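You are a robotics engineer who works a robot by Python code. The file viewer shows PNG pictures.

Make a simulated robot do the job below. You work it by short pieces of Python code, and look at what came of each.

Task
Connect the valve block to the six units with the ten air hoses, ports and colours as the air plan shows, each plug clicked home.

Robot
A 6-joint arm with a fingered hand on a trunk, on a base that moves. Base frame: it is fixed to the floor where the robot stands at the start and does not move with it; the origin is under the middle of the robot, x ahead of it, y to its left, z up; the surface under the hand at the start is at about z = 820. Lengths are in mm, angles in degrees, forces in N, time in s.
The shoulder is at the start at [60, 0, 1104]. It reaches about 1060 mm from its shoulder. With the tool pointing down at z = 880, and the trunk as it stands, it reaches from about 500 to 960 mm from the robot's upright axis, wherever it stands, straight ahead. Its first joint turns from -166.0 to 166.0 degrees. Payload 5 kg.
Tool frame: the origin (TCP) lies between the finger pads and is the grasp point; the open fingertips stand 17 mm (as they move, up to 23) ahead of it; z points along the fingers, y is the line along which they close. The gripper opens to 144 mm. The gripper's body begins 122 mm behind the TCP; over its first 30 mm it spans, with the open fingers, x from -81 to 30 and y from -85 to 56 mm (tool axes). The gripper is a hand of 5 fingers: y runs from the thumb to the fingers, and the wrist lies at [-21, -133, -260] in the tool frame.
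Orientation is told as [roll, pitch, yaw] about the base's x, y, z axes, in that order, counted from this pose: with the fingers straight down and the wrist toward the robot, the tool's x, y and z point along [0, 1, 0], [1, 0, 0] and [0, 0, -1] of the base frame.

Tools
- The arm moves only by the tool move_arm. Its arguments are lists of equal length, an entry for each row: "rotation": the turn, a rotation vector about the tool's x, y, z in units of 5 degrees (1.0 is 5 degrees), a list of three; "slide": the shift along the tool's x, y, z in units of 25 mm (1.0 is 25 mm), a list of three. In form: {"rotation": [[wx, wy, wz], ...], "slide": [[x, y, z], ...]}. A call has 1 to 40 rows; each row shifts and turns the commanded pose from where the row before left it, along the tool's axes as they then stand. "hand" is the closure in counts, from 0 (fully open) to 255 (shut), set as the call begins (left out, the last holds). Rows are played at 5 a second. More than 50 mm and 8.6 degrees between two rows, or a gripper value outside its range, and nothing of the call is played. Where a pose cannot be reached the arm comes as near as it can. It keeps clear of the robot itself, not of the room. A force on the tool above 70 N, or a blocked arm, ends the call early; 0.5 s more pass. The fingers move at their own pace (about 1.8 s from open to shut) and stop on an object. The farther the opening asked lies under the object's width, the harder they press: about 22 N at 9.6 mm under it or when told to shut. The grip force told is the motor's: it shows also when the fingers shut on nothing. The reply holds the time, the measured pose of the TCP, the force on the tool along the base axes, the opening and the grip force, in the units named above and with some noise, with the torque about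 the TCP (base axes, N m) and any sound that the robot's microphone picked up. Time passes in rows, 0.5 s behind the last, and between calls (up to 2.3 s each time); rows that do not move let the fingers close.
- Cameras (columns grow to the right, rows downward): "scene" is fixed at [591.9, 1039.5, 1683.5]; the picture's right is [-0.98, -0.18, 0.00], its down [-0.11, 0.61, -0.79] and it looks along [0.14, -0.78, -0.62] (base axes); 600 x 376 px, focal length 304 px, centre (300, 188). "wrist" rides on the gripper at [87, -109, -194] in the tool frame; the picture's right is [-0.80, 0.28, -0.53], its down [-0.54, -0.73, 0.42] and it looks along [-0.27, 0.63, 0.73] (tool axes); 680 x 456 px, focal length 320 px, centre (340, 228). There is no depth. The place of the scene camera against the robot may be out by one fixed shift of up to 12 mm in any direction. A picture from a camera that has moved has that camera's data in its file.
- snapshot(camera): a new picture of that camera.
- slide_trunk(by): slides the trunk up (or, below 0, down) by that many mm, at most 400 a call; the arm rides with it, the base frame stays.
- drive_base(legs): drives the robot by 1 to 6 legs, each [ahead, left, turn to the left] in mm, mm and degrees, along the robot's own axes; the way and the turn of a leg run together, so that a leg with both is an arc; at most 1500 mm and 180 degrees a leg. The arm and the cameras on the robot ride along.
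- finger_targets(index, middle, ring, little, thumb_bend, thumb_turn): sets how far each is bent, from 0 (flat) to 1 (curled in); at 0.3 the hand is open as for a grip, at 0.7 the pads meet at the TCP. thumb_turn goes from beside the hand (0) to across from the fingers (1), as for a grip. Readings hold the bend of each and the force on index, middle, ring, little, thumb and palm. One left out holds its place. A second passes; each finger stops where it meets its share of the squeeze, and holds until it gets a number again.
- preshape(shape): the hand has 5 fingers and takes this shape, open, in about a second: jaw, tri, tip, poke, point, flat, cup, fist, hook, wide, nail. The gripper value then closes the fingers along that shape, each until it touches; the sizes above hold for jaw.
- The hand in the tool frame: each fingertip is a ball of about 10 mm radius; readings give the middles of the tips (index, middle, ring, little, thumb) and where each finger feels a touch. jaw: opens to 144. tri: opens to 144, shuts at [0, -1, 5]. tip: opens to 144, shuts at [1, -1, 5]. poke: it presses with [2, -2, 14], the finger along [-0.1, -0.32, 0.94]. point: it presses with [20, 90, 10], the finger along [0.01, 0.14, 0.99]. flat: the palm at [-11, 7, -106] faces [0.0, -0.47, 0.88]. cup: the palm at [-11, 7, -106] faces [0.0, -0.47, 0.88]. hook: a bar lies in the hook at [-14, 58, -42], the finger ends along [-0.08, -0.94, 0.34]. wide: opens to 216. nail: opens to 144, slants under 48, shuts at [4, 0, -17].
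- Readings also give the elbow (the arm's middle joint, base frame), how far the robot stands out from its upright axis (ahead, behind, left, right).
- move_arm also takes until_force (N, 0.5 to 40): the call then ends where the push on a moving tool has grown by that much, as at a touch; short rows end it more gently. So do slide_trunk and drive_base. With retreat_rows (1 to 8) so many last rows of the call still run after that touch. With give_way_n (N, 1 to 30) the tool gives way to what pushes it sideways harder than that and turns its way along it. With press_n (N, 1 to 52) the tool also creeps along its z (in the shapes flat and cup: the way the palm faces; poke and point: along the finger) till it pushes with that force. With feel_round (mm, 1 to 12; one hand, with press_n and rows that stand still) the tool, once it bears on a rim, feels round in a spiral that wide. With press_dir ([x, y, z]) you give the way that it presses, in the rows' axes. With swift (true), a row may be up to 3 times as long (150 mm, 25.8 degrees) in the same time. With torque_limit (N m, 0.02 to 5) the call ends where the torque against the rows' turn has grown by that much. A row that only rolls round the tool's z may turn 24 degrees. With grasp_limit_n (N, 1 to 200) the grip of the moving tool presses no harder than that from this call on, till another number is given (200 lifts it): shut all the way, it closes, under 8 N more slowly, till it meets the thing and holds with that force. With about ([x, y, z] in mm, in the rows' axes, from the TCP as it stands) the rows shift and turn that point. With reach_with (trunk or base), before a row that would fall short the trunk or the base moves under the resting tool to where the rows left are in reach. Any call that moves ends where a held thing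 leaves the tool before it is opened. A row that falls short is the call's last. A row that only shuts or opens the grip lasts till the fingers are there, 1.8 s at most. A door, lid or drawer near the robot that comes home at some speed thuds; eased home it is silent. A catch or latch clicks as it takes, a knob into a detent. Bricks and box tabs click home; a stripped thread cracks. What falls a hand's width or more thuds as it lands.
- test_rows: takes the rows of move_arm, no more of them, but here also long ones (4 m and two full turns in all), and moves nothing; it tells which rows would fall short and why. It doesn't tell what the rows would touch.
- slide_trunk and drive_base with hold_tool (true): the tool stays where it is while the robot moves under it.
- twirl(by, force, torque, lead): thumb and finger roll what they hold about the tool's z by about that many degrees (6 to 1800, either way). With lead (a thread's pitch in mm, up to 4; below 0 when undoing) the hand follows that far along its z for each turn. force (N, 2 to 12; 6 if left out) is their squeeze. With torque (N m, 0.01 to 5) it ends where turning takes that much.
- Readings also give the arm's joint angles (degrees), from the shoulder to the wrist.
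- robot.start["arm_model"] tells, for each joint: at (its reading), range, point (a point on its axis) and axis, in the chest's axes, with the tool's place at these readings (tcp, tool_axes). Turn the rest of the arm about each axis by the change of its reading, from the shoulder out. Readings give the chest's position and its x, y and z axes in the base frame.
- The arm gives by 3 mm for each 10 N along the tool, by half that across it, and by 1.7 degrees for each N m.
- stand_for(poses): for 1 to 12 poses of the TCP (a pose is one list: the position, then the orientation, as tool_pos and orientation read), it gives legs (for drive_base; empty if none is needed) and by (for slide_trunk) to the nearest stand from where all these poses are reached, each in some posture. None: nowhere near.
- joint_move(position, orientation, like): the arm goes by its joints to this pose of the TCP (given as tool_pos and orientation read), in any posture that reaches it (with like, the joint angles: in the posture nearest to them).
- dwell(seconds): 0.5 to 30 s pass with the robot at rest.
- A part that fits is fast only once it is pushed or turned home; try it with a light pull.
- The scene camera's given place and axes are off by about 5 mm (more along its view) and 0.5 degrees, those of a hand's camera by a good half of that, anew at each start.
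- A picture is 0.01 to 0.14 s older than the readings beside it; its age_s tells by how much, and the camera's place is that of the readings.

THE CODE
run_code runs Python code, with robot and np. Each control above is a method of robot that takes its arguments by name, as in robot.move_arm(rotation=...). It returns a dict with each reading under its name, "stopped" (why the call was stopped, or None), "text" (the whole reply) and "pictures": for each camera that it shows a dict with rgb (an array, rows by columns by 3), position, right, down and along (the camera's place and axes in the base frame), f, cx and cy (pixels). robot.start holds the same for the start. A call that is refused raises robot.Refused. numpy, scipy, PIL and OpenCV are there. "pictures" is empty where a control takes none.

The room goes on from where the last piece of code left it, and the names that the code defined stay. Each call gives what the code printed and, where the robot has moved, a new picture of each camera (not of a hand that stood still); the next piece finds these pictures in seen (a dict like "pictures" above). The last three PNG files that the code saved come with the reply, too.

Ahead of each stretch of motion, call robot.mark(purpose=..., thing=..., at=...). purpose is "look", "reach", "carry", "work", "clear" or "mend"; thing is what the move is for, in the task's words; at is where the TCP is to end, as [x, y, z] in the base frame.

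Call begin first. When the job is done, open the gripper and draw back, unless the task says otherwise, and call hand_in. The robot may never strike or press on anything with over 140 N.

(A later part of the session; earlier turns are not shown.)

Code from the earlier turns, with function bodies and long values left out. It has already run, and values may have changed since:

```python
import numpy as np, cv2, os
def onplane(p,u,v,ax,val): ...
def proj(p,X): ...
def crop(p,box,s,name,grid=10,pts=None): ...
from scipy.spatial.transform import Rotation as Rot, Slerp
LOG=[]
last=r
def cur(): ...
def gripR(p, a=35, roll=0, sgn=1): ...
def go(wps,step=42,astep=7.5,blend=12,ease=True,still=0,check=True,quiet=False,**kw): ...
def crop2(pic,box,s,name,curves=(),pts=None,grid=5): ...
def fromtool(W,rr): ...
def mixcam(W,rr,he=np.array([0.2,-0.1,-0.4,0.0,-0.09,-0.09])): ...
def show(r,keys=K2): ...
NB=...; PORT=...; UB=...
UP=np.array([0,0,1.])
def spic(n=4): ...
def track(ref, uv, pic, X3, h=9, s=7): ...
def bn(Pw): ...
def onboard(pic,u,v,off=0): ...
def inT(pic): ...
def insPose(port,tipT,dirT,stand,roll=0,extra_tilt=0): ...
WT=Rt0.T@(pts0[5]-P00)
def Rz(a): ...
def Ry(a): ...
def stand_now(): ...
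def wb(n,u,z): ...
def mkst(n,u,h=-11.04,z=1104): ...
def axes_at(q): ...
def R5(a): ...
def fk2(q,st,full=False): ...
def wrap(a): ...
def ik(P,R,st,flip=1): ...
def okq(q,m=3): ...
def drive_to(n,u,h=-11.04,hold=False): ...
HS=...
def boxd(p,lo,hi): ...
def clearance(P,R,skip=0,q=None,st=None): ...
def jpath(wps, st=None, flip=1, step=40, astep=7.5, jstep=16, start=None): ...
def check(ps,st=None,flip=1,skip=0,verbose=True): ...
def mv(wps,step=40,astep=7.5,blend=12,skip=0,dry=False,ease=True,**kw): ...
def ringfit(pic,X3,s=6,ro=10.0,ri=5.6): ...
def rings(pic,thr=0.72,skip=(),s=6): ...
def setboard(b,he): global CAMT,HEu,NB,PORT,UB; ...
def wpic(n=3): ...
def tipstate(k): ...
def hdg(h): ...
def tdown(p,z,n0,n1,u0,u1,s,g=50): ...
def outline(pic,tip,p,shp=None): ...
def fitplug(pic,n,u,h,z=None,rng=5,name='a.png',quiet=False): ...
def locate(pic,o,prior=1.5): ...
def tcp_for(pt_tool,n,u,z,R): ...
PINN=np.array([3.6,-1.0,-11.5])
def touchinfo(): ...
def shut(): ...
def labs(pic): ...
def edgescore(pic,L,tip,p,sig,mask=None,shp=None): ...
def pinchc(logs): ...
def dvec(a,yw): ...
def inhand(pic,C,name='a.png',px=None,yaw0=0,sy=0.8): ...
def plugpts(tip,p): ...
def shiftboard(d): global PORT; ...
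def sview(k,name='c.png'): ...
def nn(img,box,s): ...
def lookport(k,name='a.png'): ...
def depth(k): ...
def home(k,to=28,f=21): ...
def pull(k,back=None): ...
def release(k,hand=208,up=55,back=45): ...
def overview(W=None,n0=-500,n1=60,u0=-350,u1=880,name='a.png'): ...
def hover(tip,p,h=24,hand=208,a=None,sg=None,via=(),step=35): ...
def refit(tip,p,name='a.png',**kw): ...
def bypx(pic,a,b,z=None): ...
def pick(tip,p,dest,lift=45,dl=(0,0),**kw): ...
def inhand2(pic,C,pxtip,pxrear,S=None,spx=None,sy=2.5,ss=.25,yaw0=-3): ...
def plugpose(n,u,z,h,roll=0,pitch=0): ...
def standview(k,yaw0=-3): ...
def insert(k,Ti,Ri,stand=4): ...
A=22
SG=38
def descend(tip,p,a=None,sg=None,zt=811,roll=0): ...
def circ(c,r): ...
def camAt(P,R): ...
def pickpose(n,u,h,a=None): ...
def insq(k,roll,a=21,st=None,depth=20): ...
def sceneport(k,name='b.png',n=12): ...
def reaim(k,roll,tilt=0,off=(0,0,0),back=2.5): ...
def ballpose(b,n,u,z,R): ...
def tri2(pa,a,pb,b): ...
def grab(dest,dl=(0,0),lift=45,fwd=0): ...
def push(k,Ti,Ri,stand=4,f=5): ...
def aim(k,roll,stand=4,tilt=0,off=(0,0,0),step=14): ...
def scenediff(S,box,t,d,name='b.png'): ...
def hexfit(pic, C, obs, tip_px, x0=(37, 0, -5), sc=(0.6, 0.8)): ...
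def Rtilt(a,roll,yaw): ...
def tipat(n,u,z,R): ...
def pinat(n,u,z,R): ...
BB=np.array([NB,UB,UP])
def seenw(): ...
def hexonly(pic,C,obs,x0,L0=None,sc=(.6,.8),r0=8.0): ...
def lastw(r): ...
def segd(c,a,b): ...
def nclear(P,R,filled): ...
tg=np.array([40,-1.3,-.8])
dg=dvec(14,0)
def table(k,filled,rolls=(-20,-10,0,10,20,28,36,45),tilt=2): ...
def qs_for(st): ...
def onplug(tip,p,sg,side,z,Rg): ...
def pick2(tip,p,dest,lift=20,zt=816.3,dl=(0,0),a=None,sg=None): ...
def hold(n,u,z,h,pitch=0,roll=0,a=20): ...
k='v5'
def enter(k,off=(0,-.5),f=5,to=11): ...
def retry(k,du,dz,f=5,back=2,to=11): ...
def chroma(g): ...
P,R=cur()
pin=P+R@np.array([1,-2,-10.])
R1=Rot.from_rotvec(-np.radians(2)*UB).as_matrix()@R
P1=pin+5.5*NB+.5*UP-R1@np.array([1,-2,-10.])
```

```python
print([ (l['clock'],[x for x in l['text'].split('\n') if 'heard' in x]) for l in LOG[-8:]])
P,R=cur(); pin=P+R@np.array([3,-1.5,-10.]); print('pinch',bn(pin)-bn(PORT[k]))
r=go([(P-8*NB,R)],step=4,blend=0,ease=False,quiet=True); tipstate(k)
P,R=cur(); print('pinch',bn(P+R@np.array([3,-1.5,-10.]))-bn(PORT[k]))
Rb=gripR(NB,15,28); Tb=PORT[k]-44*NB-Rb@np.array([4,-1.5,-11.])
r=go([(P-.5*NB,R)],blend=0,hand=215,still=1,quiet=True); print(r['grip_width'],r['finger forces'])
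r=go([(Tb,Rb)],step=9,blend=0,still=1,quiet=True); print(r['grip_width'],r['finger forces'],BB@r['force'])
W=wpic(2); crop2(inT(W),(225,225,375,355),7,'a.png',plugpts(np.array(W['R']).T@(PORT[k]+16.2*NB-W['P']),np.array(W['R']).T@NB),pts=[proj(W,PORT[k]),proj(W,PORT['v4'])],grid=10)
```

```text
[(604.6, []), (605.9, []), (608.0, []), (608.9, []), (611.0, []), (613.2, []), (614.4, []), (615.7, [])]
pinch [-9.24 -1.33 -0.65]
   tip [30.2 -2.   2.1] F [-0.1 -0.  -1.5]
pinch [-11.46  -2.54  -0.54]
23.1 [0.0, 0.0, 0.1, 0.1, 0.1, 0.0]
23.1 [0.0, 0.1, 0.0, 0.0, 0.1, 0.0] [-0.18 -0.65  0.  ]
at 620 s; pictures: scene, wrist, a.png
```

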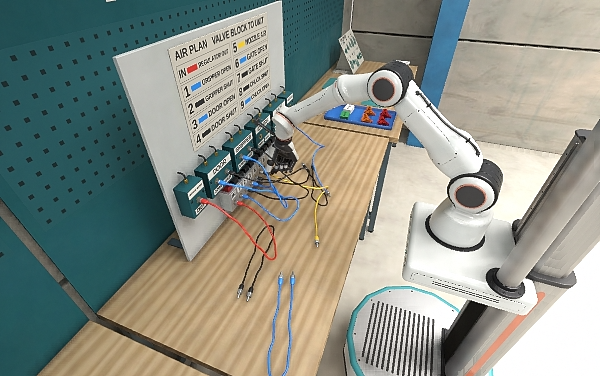

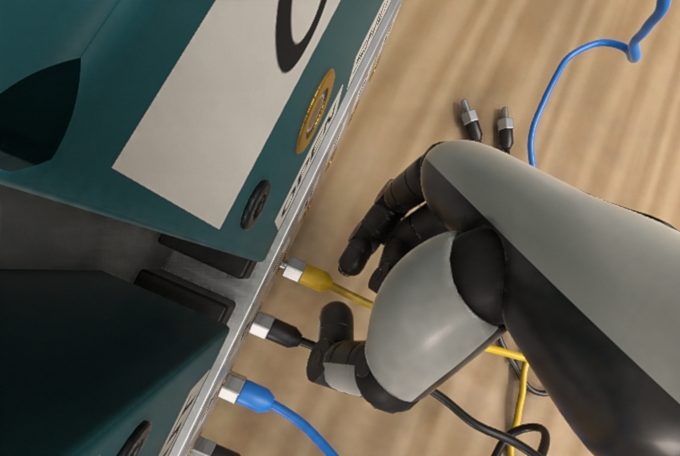

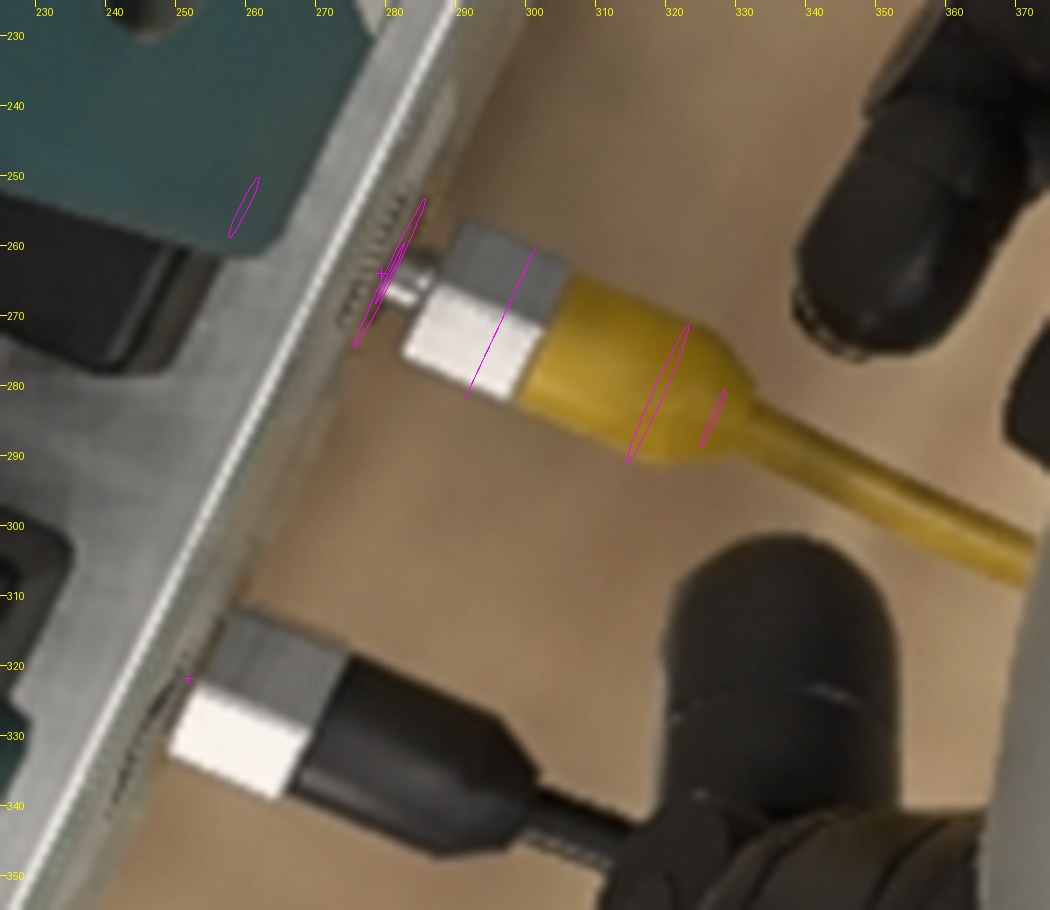

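```python
robot.mark(purpose='work',thing='yellow hose plug into valve port 5',at=(cur()[0]+10*NB).round().tolist())
P,R=cur(); r=go([(P+1.5*R[:,2]-.5*NB,R)],blend=0,hand=255,still=3,quiet=True); print(r['grip_width'],r['finger forces'],r.get('touch'),BB@r['force'])
P,R=cur(); r=go([(P+20*NB,R)],step=2.2,blend=0,ease=False,until_force=28); print(BB@r['force'],(cur()[0]-P)@NB)
```

```text
0.0 [1.4, 0.1, 0.1, 0.0, 0.0, 0.0] [[11.1, 3.6, -10.5], None, None, None, None] [-1.57 -2.44  0.4 ]
clock: 623.1 | tool_pos: [910.8, 42.9, 901.8] | orientation: [14.6, 28.7, -101.2] | force: [-24.3, -0.3, 1.4] | wrist_torque: [-0.01, -0.24, -0.16] | grip_width: 0.0 | gripper_force: 5.1 | finger forces: [14.5, 0.1, 0.0, 0.0, 6.2, 0.1] | fingertips: [[5.3, 8.3, -14.4], [-11.8, -6.1, -71.4], [-34.9, -9.5, -82.8], [-52.1, -10.2, -92.2], [-2.0, -13.1, -17.9]] | touch: [[8.4, 4.0, -12.2], None, None, None, [4.8, -7.1, -9.8]]
   >> heard: snap
[-23.81  -4.88   1.4 ] 11.361102083294716
at 623 s; pictures: scene, wrist
```

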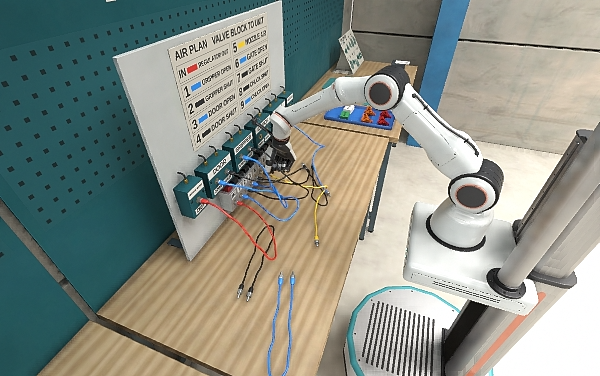

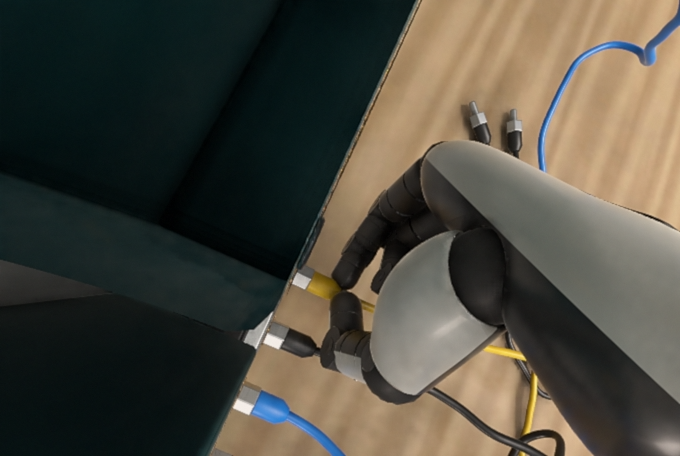

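```python
def regrip_pull(k,roll,tilt=15):
    P,R=cur(); F=np.array(last['force'])@NB
    Rb=gripR(NB,tilt,roll); Tb=PORT[k]-23*NB-Rb@np.array([4,-1.5,-11.5])
    go([(P+0.42*F*NB,R)],step=5,blend=0,ease=False,quiet=True)
    P,R=cur(); r=go([(P+.3*NB,R)],blend=0,hand=215,still=1,quiet=True)
    r=go([(Tb,Rb)],step=7,blend=0,quiet=True); print(r['grip_width'],BB@r['force'])
    P,R=cur(); r=go([(P+.05*NB,R)],blend=0,hand=255,still=3,quiet=True); print(r['grip_width'],r['finger forces'],r.get('touch'),BB@r['force'])
    return pull(k)
if regrip_pull(k,28):
    wp=release(k,up=50,back=60); r=go(wp,step=22,quiet=True); print(bn(cur()[0]),r['force'])
W=wpic(); crop(W,(130,180,330,380),5,'b.png'); S=overview(u0=-450,u1=800)
```

```text
23.4 [ 0.08 -0.39 -0.4 ]
8.0 [4.7, 0.1, 0.0, 0.0, 3.8, 0.1] [[2.6, 6.2, -11.9], None, None, None, [1.8, -8.6, -13.0]] [-1.23 -2.07  1.8 ]
   tip [15.2 -2.9  0.3] F [ 3.9 -1.6  0.9]
   pull holds 3.9
   open 16.3 [0.1, 0.0, 0.1, 0.1, 0.0, 0.0] [0.5, -0.5, 0.5]
[-90.   149.37 947.8 ] [-0.3, -0.3, -0.2]
at 632 s; pictures: scene, wrist, b.png, a.png
```

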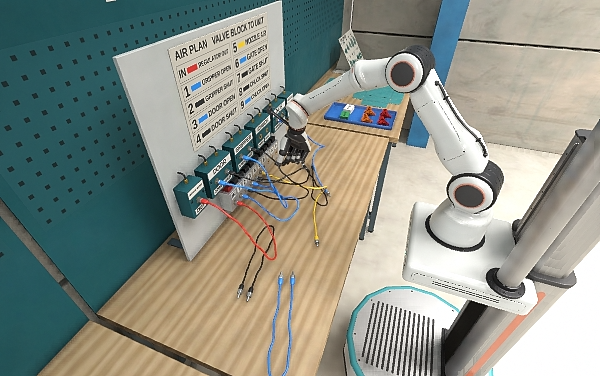

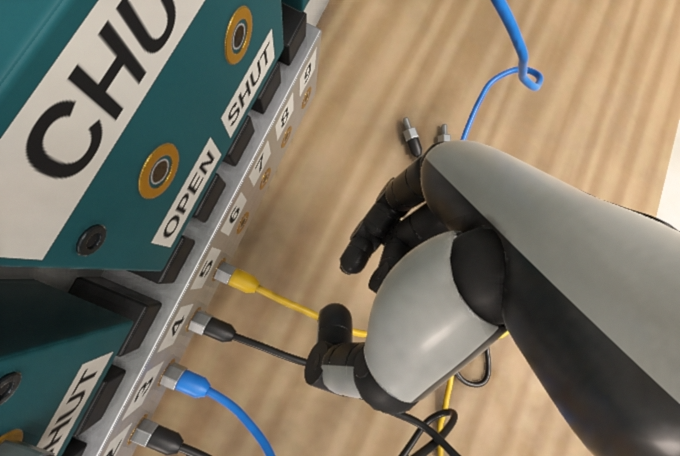

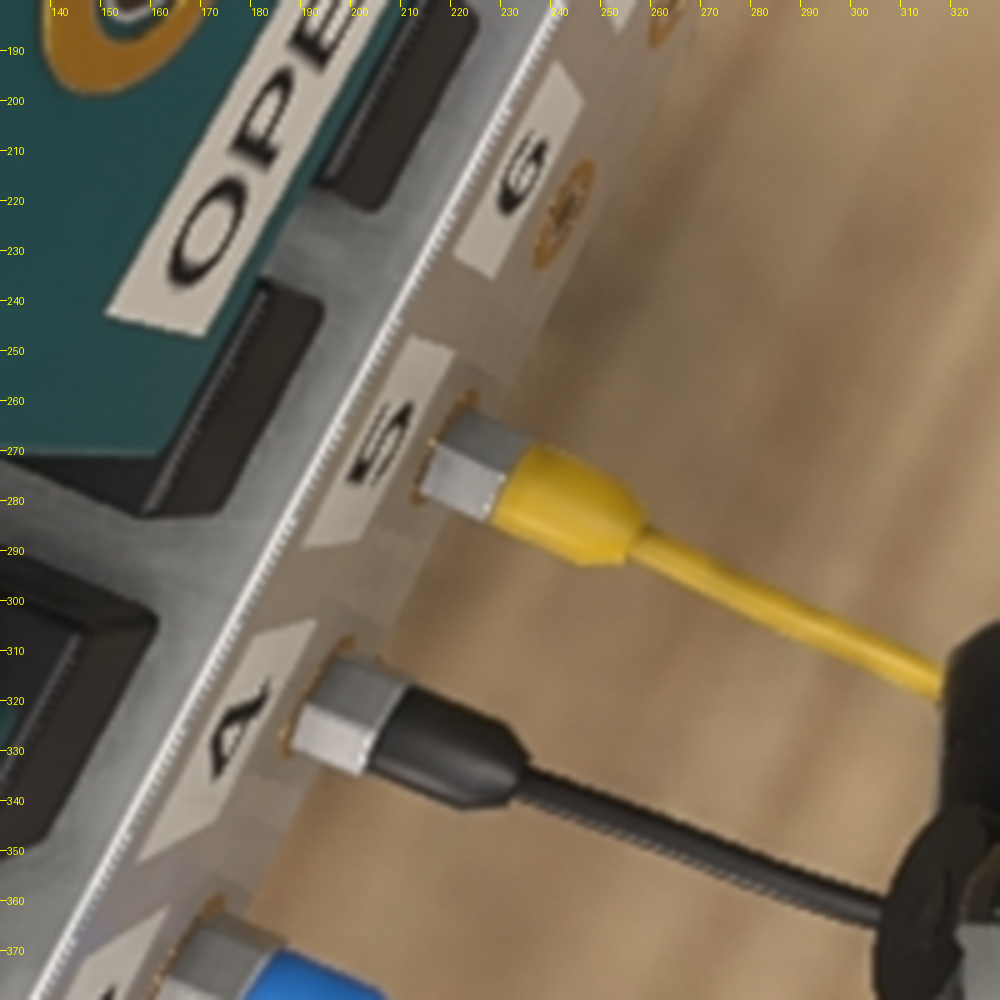

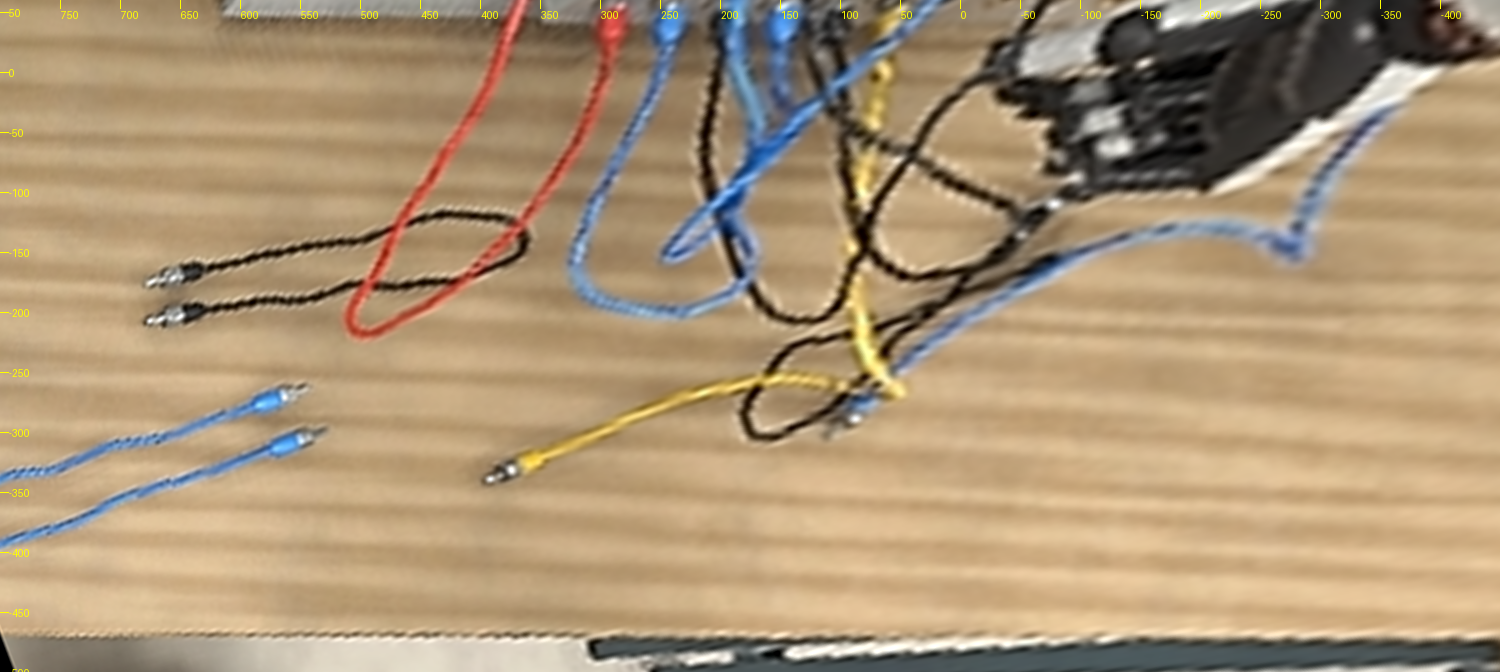

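```python
for ub in (330,220,120,20):
    st=mkst(-816,ub,-11,1172); print('base',ub)
    for nm,(T,R_) in [('B1',pickpose(-287,100,135)),('B1',pickpose(-287,100,115)),('v6',insPose(PORT['v6'],tg,dg,-18,28,2)),('Y',pickpose(-332,375,110)),('noz',insPose(PORT['noz'],tg,dg,-18,20,2)),('K4',pickpose(-172,660,100))]:
        q=ik(T,R_,st); print('  ',nm,None if q is None else q.round(0),bn(T+R_@WT).round(0))
crop(S,(280,150,350,230),12,'a.png',grid=10)
```

```text
base 330
   B1 [  41.   58.    0.   80.   19.   80. -127.] [-290.  -84. 1049.]
   B1 [  45.   52.    0.   93.   36.   65. -120.] [-353.  -72. 1049.]
   v6 [ 17.  52.   0.  69. -22.  51.  73.] [-112.  133. 1184.]
   Y [  19.   35.    0.  132.   88.   45. -139.] [-412.  209. 1049.]
   noz None [-112. -136. 1335.]
   K4 [ -21.   46.    0.  106.  135.   19. -124.] [-280.  511. 1049.]
base 220
   B1 [  33.   50.    0.   96.   31.   69. -126.] [-290.  -84. 1049.]
   B1 [  36.   45.    0.  108.   50.   56. -123.] [-353.  -72. 1049.]
   v6 [  8.  48.   0.  76. -25.  49.  86.] [-112.  133. 1184.]
   Y [   2.   34.    0.  135.  110.   42. -143.] [-412.  209. 1049.]
   noz [ 29.  59.   0.  34. -32.  79.  49.] [-112. -136. 1335.]
   K4 [ -32.   50.    0.   96.  155.   10. -130.] [-280.  511. 1049.]
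base 120
   B1 [  24.   46.    0.  106.   43.   60. -125.] [-290.  -84. 1049.]
   B1 [  25.   41.    0.  118.   66.   49. -126.] [-353.  -72. 1049.]
   v6 [ -1.  47.   0.  78. -28.  51.  96.] [-112.  133. 1184.]
   Y [ -15.   34.    0.  134.  129.   38. -144.] [-412.  209. 1049.]
   noz [ 22.  47.   0.  56. -33.  70.  62.] [-112. -136. 1335.]
   K4 [ -39.   57.    0.   82. -123.    3.  157.] [-280.  511. 1049.]
base 20
   B1 [  12.   43.    0.  112.   56.   53. -124.] [-290.  -84. 1049.]
   B1 [  13.   38.    0.  124.   83.   43. -130.] [-353.  -72. 1049.]
   v6 [-10.  48.   0.  75. -31.  54. 105.] [-112.  133. 1184.]
   Y [ -29.   37.    0.  127.  146.   32. -144.] [-412.  209. 1049.]
   noz [ 14.  40.   0.  67. -35.  67.  73.] [-112. -136. 1335.]
   K4 [-46.  67.   0.  62. -38.  13.  72.] [-280.  511. 1049.]
at 632 s; pictures: a.png
```

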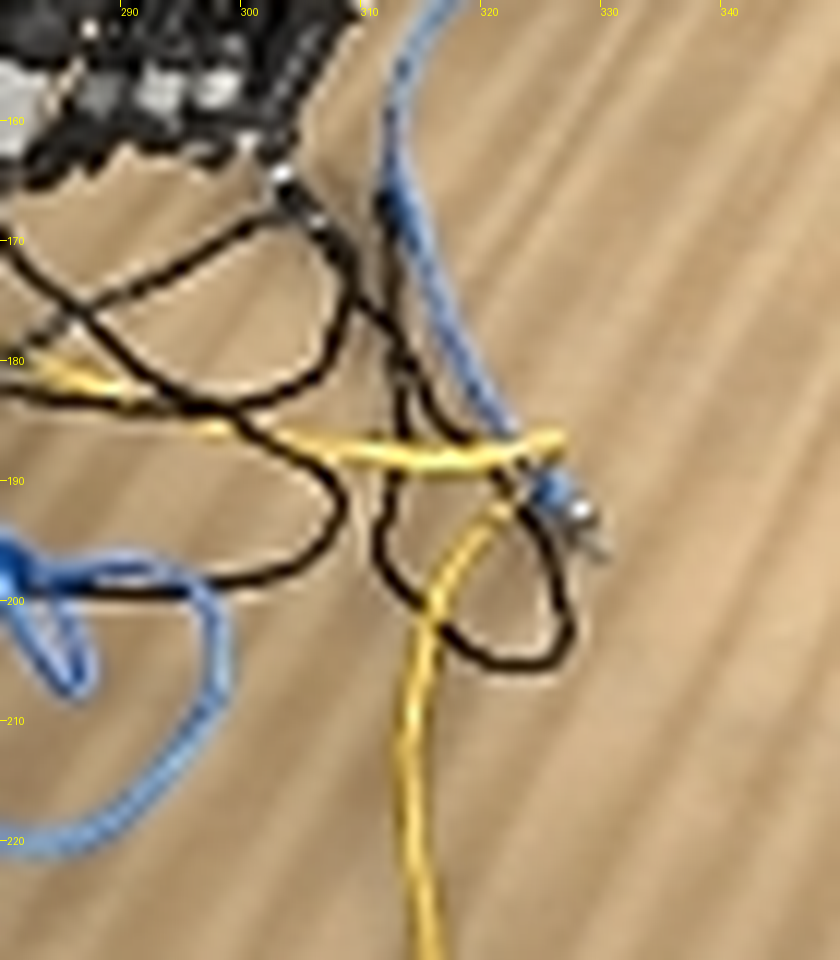

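```python
COL='blue'
tB,pB=bypx(S,(330,196.3),(324,188.5))
Rg=gripR(pB,A); T=tB-SG*pB-Rg@PINN
robot.mark(purpose='reach',thing='blue hose plug',at=T.round().tolist())
P,R=cur()
r=mv([(wb(-170,110,1020),gripR(hdg(15),20,15),'o'),(wb(-290,60,985),gripR(hdg(115),22,0),'o'),(T+[0,0,85]-15*pB,Rg,'o')],step=38,astep=8,blend=25,still=1,quiet=True,hand=208)
W=wpic(); crop(W,(200,150,480,420),4,'a.png',grid=20); S=spic(3); crop(S,(280,150,350,230),12,'b.png',grid=10)
```

```text
by pixels: middle [-285.    93.2  827.5] heading 133.7 len 58.5
CHECK True 21 rows; qmin [  17.   19.    0.   79.  -26.   35. -124.] qmax [ 46.  51.   0. 106.  21.  88.  75.] dq 13.0 clear (np.float64(85.2), ('table', 1)) row 20
at 637 s; pictures: scene, wrist, a.png, b.png
```

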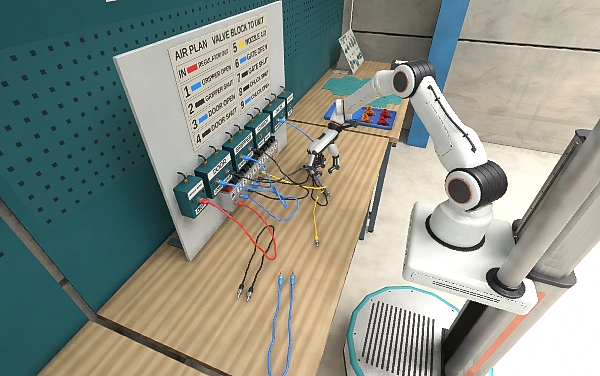

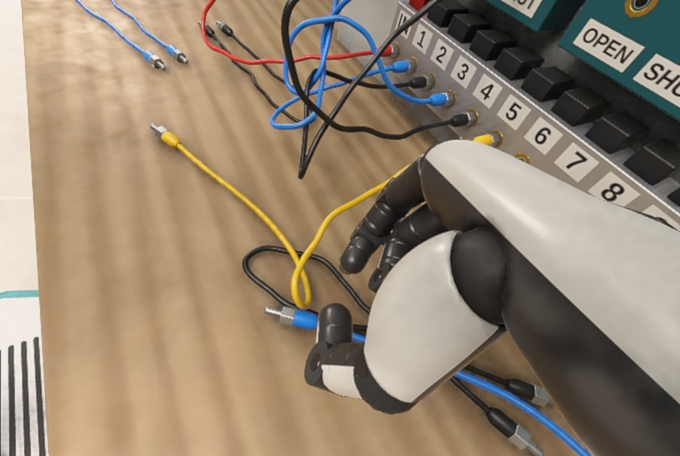

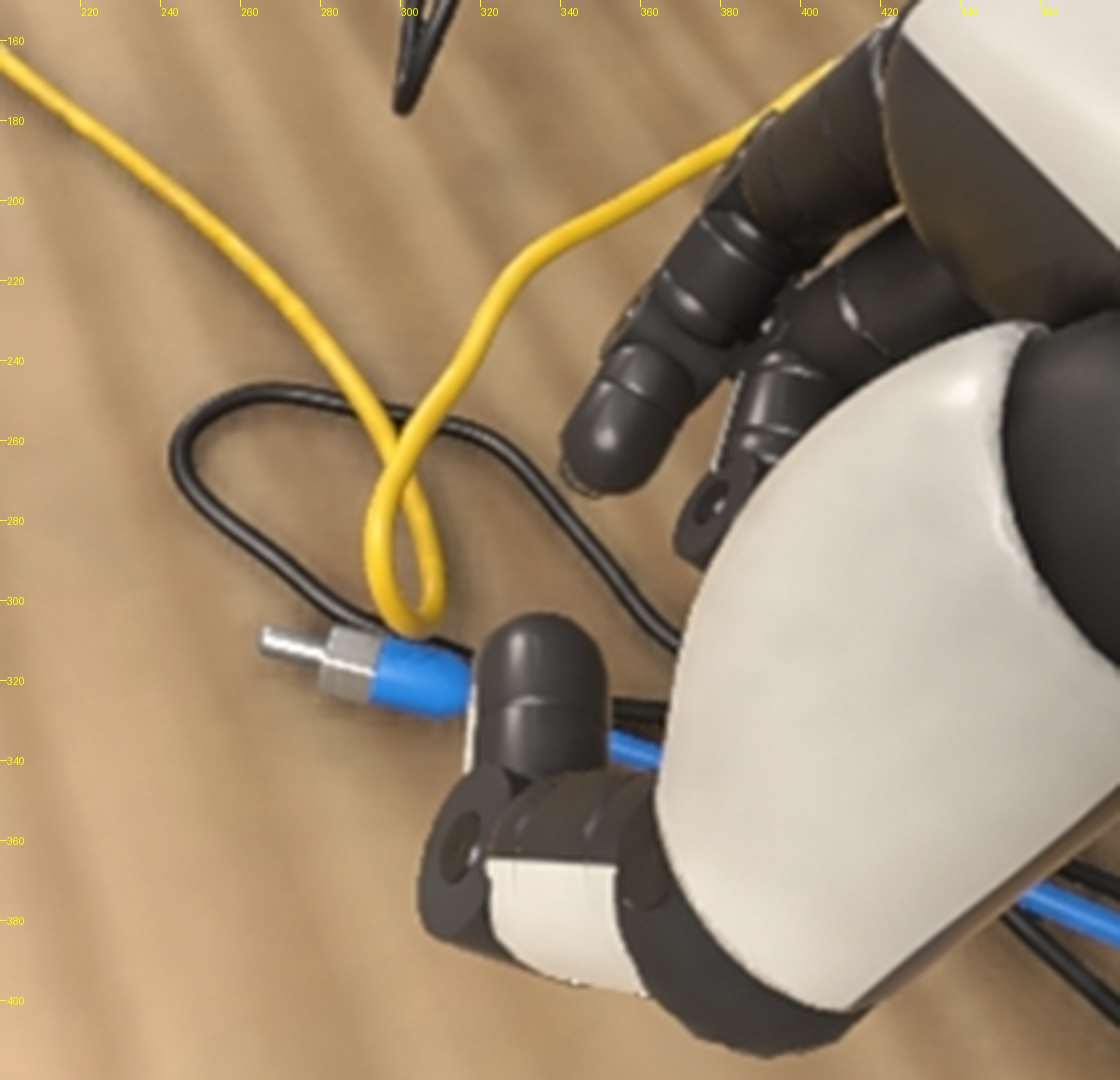

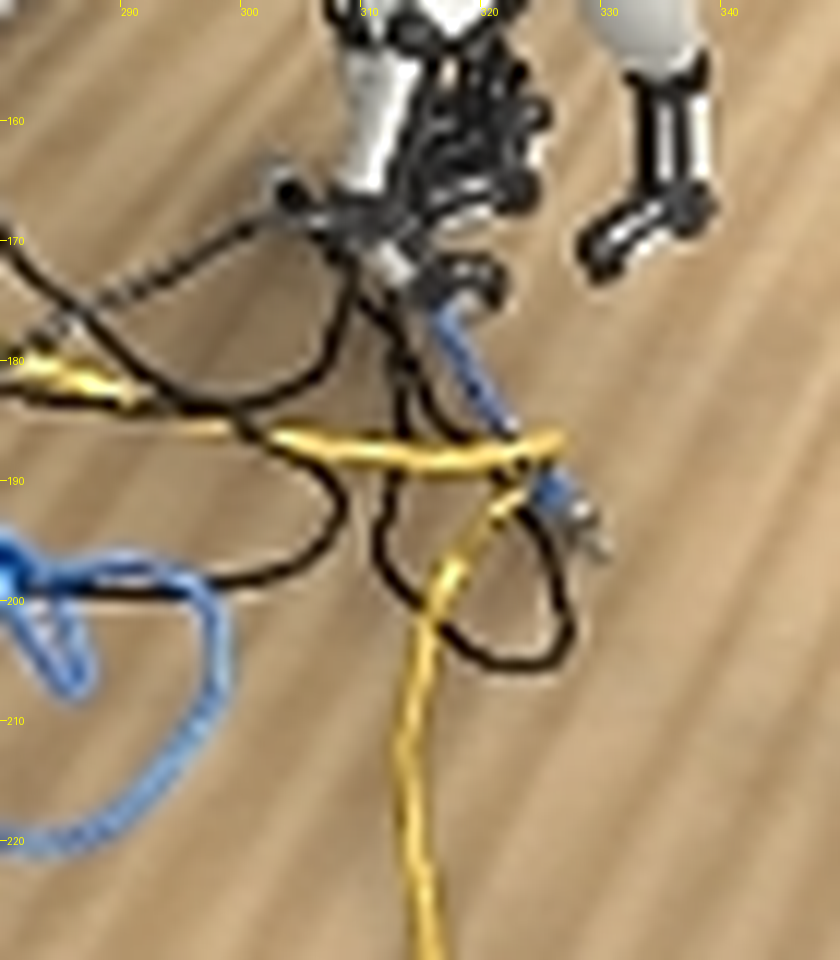

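```python
t_,p_=bypx(W,(265.5,309),(320,322)); m=bn(t_-26*p_); tB,pB=fitplug(W,m[0],m[1],np.degrees(np.arctan2(p_@UB,p_@NB)),rng=2.5)
print('kink',tri2(S,(326.5,187),W,(300,303)),tri2(S,(326.5,187),W,(294,285)),tri2(S,(325,189),W,(306,303)),tri2(S,(326.5,187),W,(304,307)))
def rel(X): d=X-tB; return np.array([-d@pB,d@np.cross(UP,pB),X[2]]).round(0)
for px in [(292,307),(315,313),(358,327),(272,294),(245,265),(330,268),(365,309)]: print('K1',px,rel(onplane(W,*px,2,823.5)))
for z in (828,834,840): print('B1',z,rel(onplane(W,358,337,2,z)))
for z in (850,870,890): print('Y',z,rel(onplane(W,304,307,2,z)),proj(S,onplane(W,304,307,2,z)).round(1))
tdown(W,825,-430,-60,-120,420,2.4).save('b.png')
```

```text
by pixels: middle [-285.1   96.7  827.5] heading 141.2 len 51.4
plug middle n,u,heading [-285.1   97.   142.5] score 14.0
kink (array([-281.,   94.,  859.]), np.float64(2.9)) (array([-283.,  107.,  869.]), np.float64(0.3)) (array([-275.,   96.,  848.]), np.float64(0.7)) (array([-280.,   91.,  856.]), np.float64(1.5))
K1 (292, 307) [ 23.  -9. 824.]
K1 (315, 313) [ 46.  -8. 824.]
K1 (358, 327) [ 88.  -4. 824.]
K1 (272, 294) [  1. -18. 824.]
K1 (245, 265) [-33. -42. 824.]
K1 (330, 268) [ 52. -60. 824.]
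K1 (365, 309) [ 93. -23. 824.]
B1 828 [ 88.   7. 828.]
B1 834 [ 87.  10. 834.]
B1 840 [ 86.  12. 840.]
Y 850 [ 34.  -0. 850.] [326.3 188.4]
Y 870 [ 34.   9. 870.] [328.2 184.1]
Y 890 [ 33.  17. 890.] [330.2 179.8]
at 637 s; pictures: a.png, b.png
```

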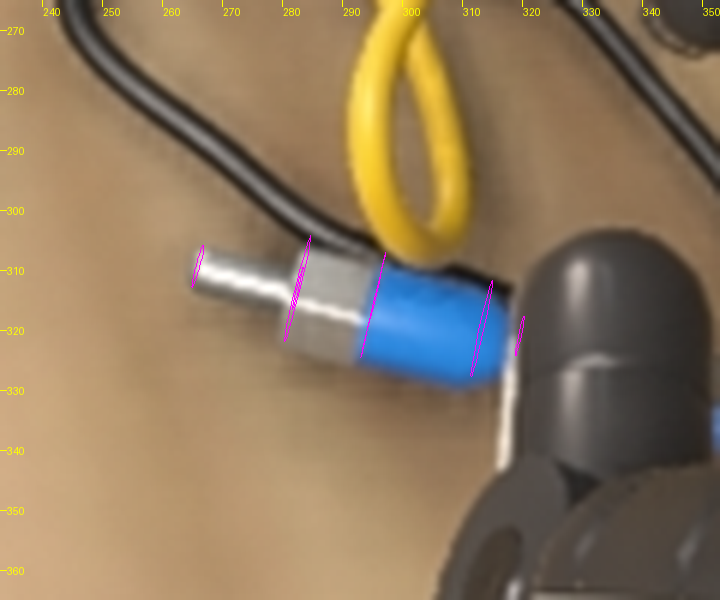

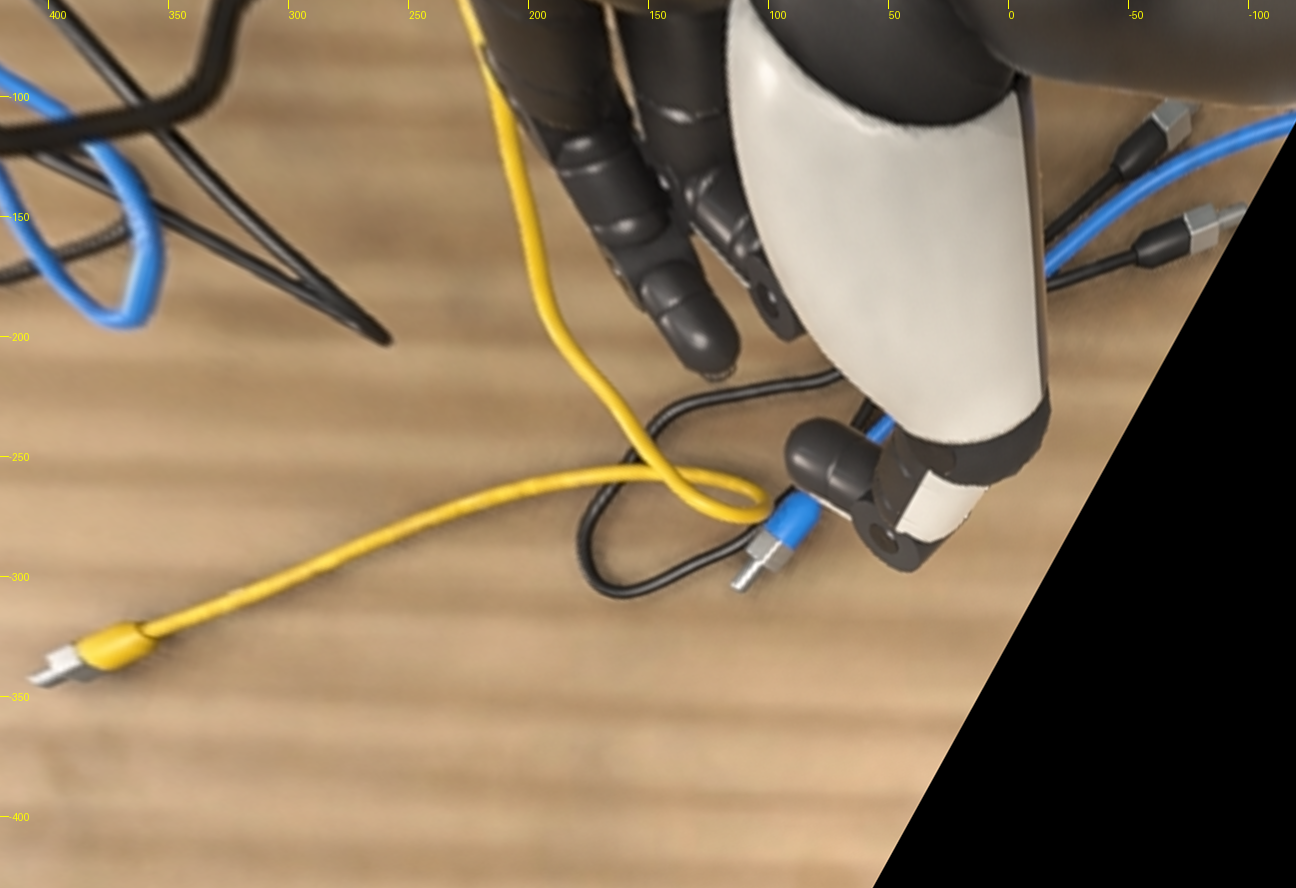

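```python
Rg=gripR(pB,A)
r=go([onplug(tB,pB,62,4,850,Rg),onplug(tB,pB,60,4,832,Rg)],step=25,blend=5,quiet=True)
r=go([onplug(tB,pB,59,4,821.3,Rg)],step=5,blend=0,ease=False,until_force=3,quiet=True); print(cur()[0][2],r['finger forces'],r['force'])
z0=max(cur()[0][2],821.3); R2=gripR(hdg(132),A)
def onp2(sg,side,z,R): return onplug(tB,pB,sg,side,z,R)
r=go([onp2(58,26,z0,Rg),onp2(52,48,819,gripR(hdg(138),A)),onp2(46,68,818,R2),onp2(45,63,818,R2)],step=11,blend=4,still=1,quiet=True); print(cur()[0][2],r['finger forces'],r['force'])
W=wpic(); crop(W,(230,200,430,370),6,'a.png',grid=10)
```

```text
821.0 [0.0, 0.0, 0.0, 0.1, 0.0, 0.0] [0.1, 0.0, 0.6]
817.9 [0.1, 0.0, 0.0, 0.1, 0.0, 0.0] [-0.5, -0.8, 0.0]
at 642 s; pictures: scene, wrist, a.png
```

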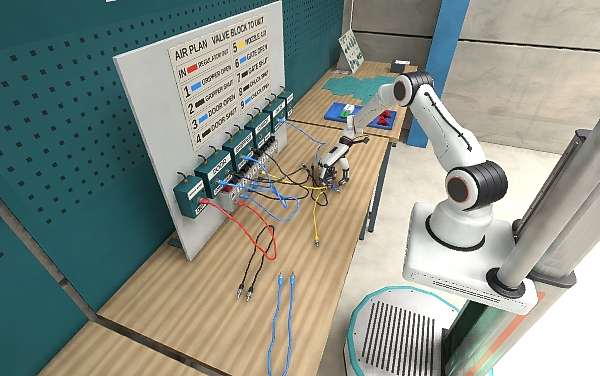

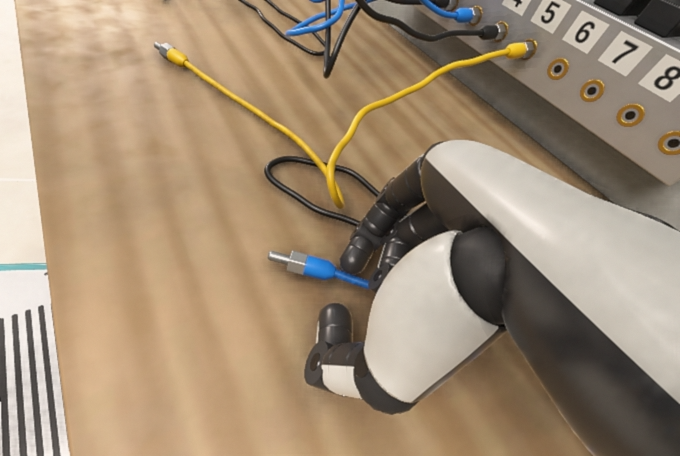

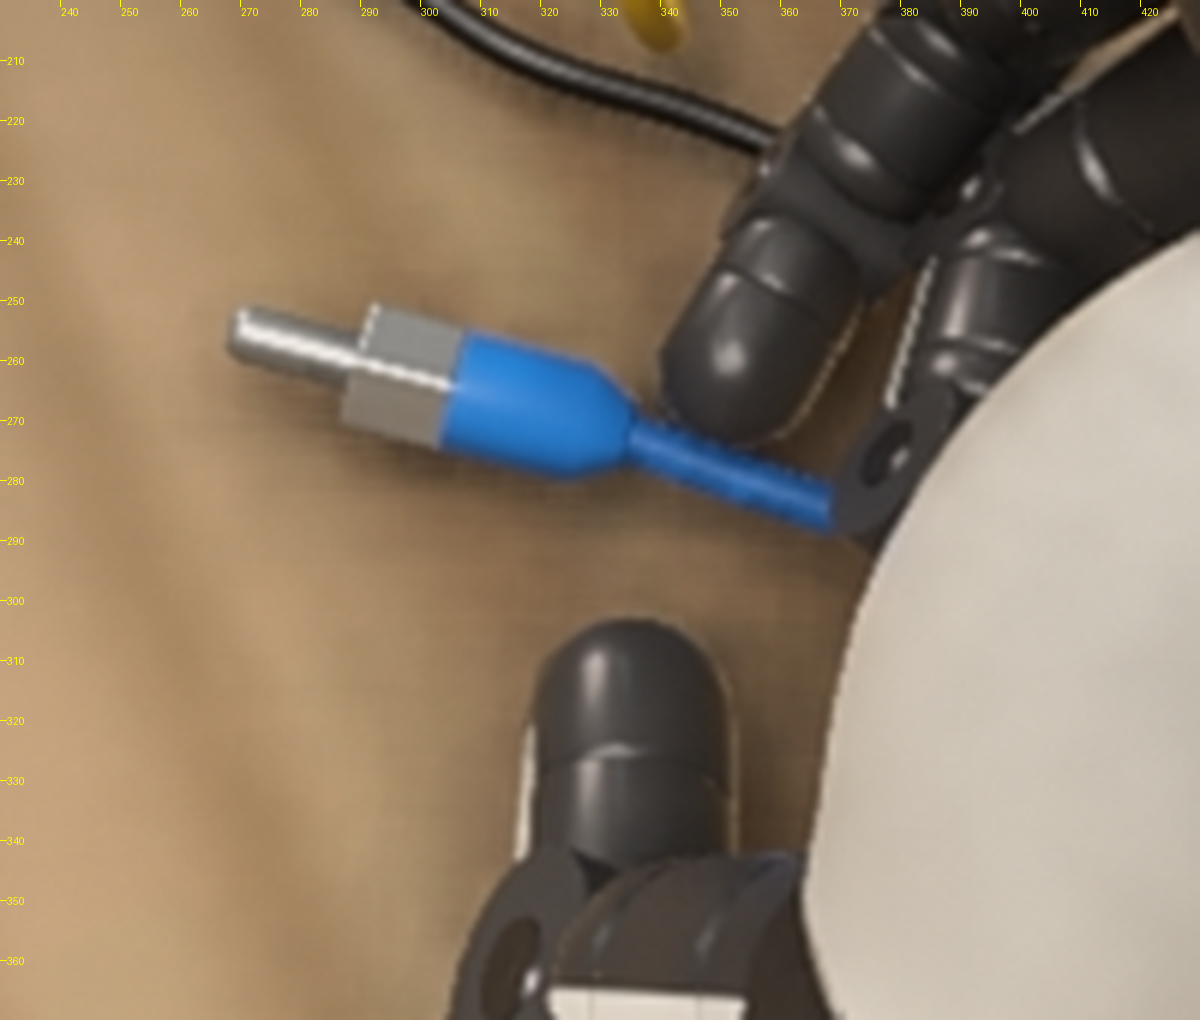

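```python
t_,p_=bypx(W,(268,255),(335,272.5)); m=bn(t_-26*p_); tB,pB=fitplug(W,m[0],m[1],np.degrees(np.arctan2(p_@UB,p_@NB)),rng=2.5,name=None)
Rg=gripR(pB,A); P,R=cur(); pin=P+R@PINN; print('now station',(tB-pin)@pB,'side',(pin-tB)@np.cross(UP,pB))
r=go([onplug(tB,pB,(tB-pin)@pB-2,0,818.5,Rg),onplug(tB,pB,37.5,-1,817.5,Rg)],step=7,astep=4,blend=3,still=1,quiet=True); print(cur()[0][2],r['finger forces'],r['force'])
W,t_,p_=refit(tB,pB,rng=5); P,R=cur(); pin=P+R@PINN; print('station',(t_-pin)@p_,'side',(pin-t_)@np.cross(UP,p_))
```

```text
by pixels: middle [-321.6   66.9  827.5] heading 138.8 len 50.8
plug middle n,u,heading [-321.2   66.7  137.5] score 14.9
now station 56.202556229638475 side 14.89054586845823
816.9 [0.1, 0.0, 0.0, 0.1, 0.0, 0.0] [-0.8, -0.4, 0.3]
plug middle n,u,heading [-319.9   70.2  150.4] score 14.93
station 38.71836709698666 side 5.981247201200199
at 643 s; pictures: scene, wrist, a.png
```

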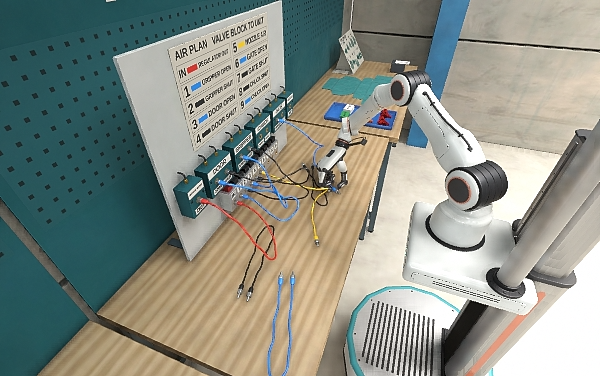

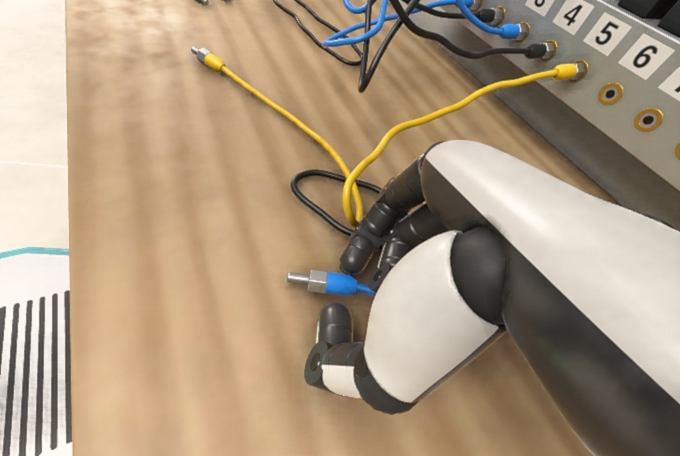

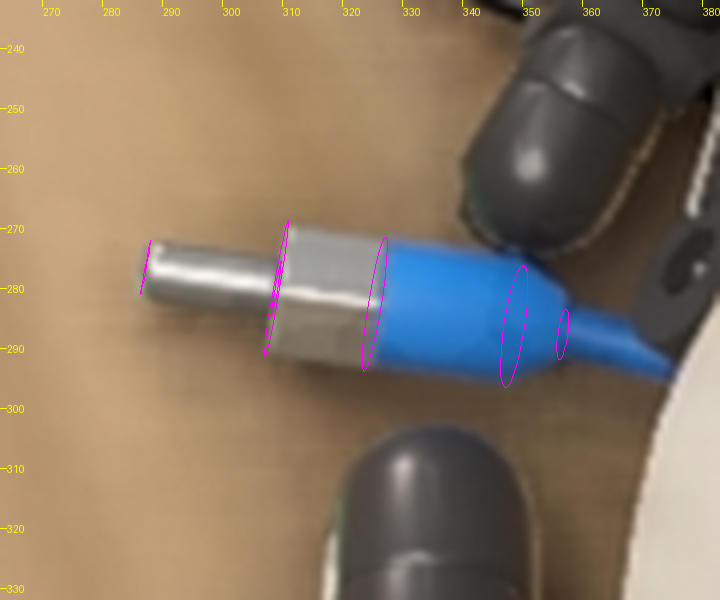

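```python
tB,pB=t_,p_; Rg=gripR(hdg(147),A); P,R=cur()
T,_=onplug(tB,pB,38,4,816.8,Rg)
r=go([(T,Rg)],step=5,astep=5,blend=0,ease=False,quiet=True); P,R=cur()
r=go([(P+[0,0,.05],R)],blend=0,ease=False,still=3,hand=255,quiet=True); print('shut',r['tool_pos'][2],r['grip_width'],r['finger forces'],r.get('touch'))
robot.mark(purpose='carry',thing='blue hose plug to valve port 6',at=(PORT['v6']-20*NB-10*UP).round().tolist())
P,R=cur(); r=go([(P+[0,0,8],R),(P+[0,0,45]-25*UB,R)],step=14,blend=0,quiet=True); print('up',r['grip_width'],r['finger forces'],r.get('touch'))
W=wpic(1); crop(W,(270,220,400,350),6,'a.png')
```

```text
shut 817.3 6.4 [11.9, 0.0, 0.0, 0.0, 11.4, 0.1] [[6.6, 6.5, -8.7], None, None, None, [5.6, -10.1, -9.7]]
up 4.9 [10.5, 0.1, 0.0, 0.1, 10.3, 0.0] [[4.2, 4.2, -10.2], None, None, None, [5.3, -9.4, -10.4]]
at 649 s; pictures: scene, wrist, a.png
```

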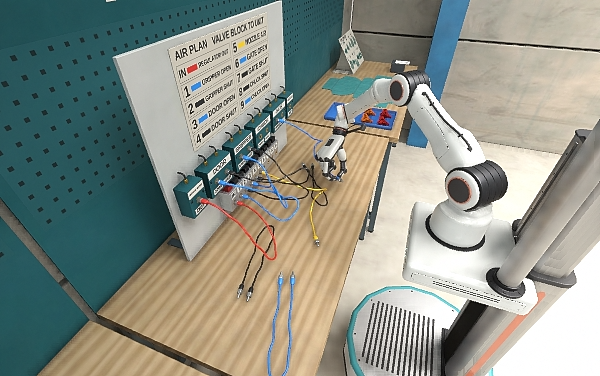

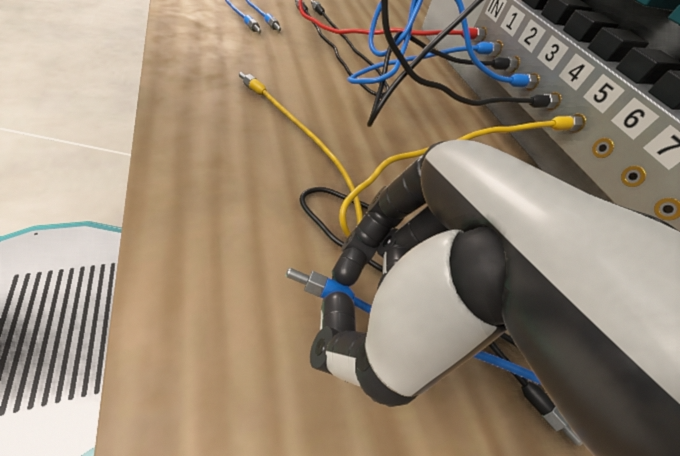

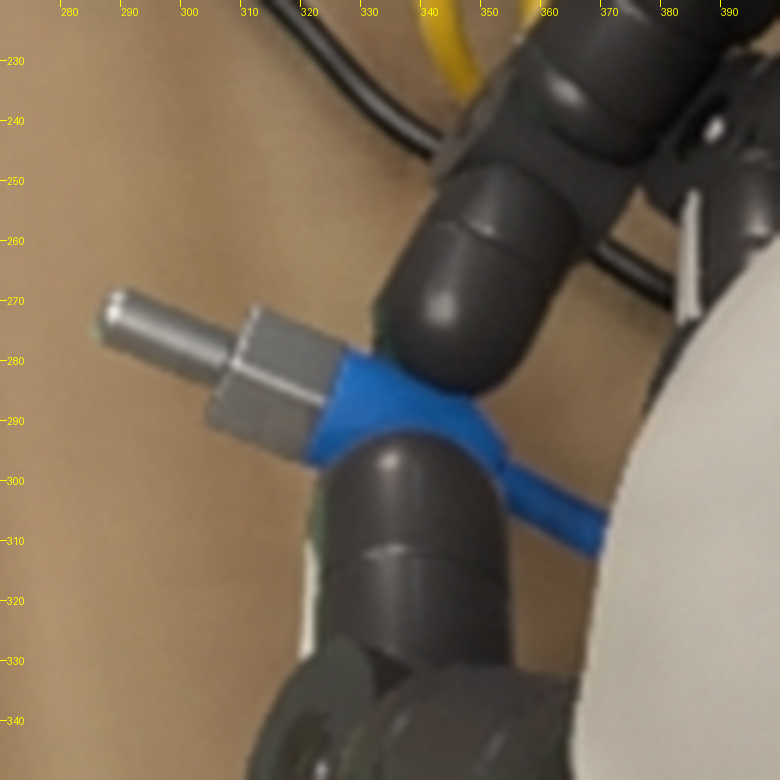

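```python
k='v6'; tipT=np.array([41.5,-1.5,-1.]); dirT=dvec(13,0)
Ts,Rs=insPose(PORT[k],tipT,dirT,28,28,2)
def o_(w): return (w[0],w[1],'o')
r=mv([o_(hold(-275,55,935,90,0,0,a=18)),o_(hold(-190,85,955,28,0,14,a=16)),hold(-115,113,935,4,0,27,a=15),(Ts,Rs)],step=28,astep=8,blend=25,still=2,quiet=True,skip=2); tipstate(k); print(r['touch'],r['finger forces'])
W,S,box,d,t,dd=standview(k,yaw0=0); crop(inT(W),(278,252,338,302),16,'c.png',grid=5)
```

```text
CHECK True 23 rows; qmin [  18.   26.    0.   76.  -21.   25. -135.] qmax [ 48.  55.   0. 108.  46.  93.  74.] dq 17.0 clear (np.float64(23.6), ('units', 17)) row 22
   tip [-28.2  -0.4  -1. ] F [ 0.3  0.1 -0.3]
[[2.3, 4.3, -10.1], None, None, None, [2.8, -9.0, -9.5]] [11.6, 0.1, 0.0, 0.0, 11.7, 0.0]
    v6 [ 1.8 -1.5] 0.81    v7 [ 1.5 -1.2] 0.78    v8 [ 1.2 -0.8] 0.77    v9 [ 1.  -0.5] 0.72    chO [ 6.  -3.5] 0.86
board offset [-0.5 -1.1 -0.4]
in hand: tip [41.1 -2.3 -0.1] station,angle,yaw,dy,dz [39.8 14.2  0.   0.  -0. ] C [ 2.6 -2.4 -9.8] score 11.85 px [287.2 271.3] [353.3 301.3]
scene box (257, 160, 287, 176) x25; model tip at [320. 212.]
at 655 s; pictures: scene, wrist, a.png, b.png, c.png
```

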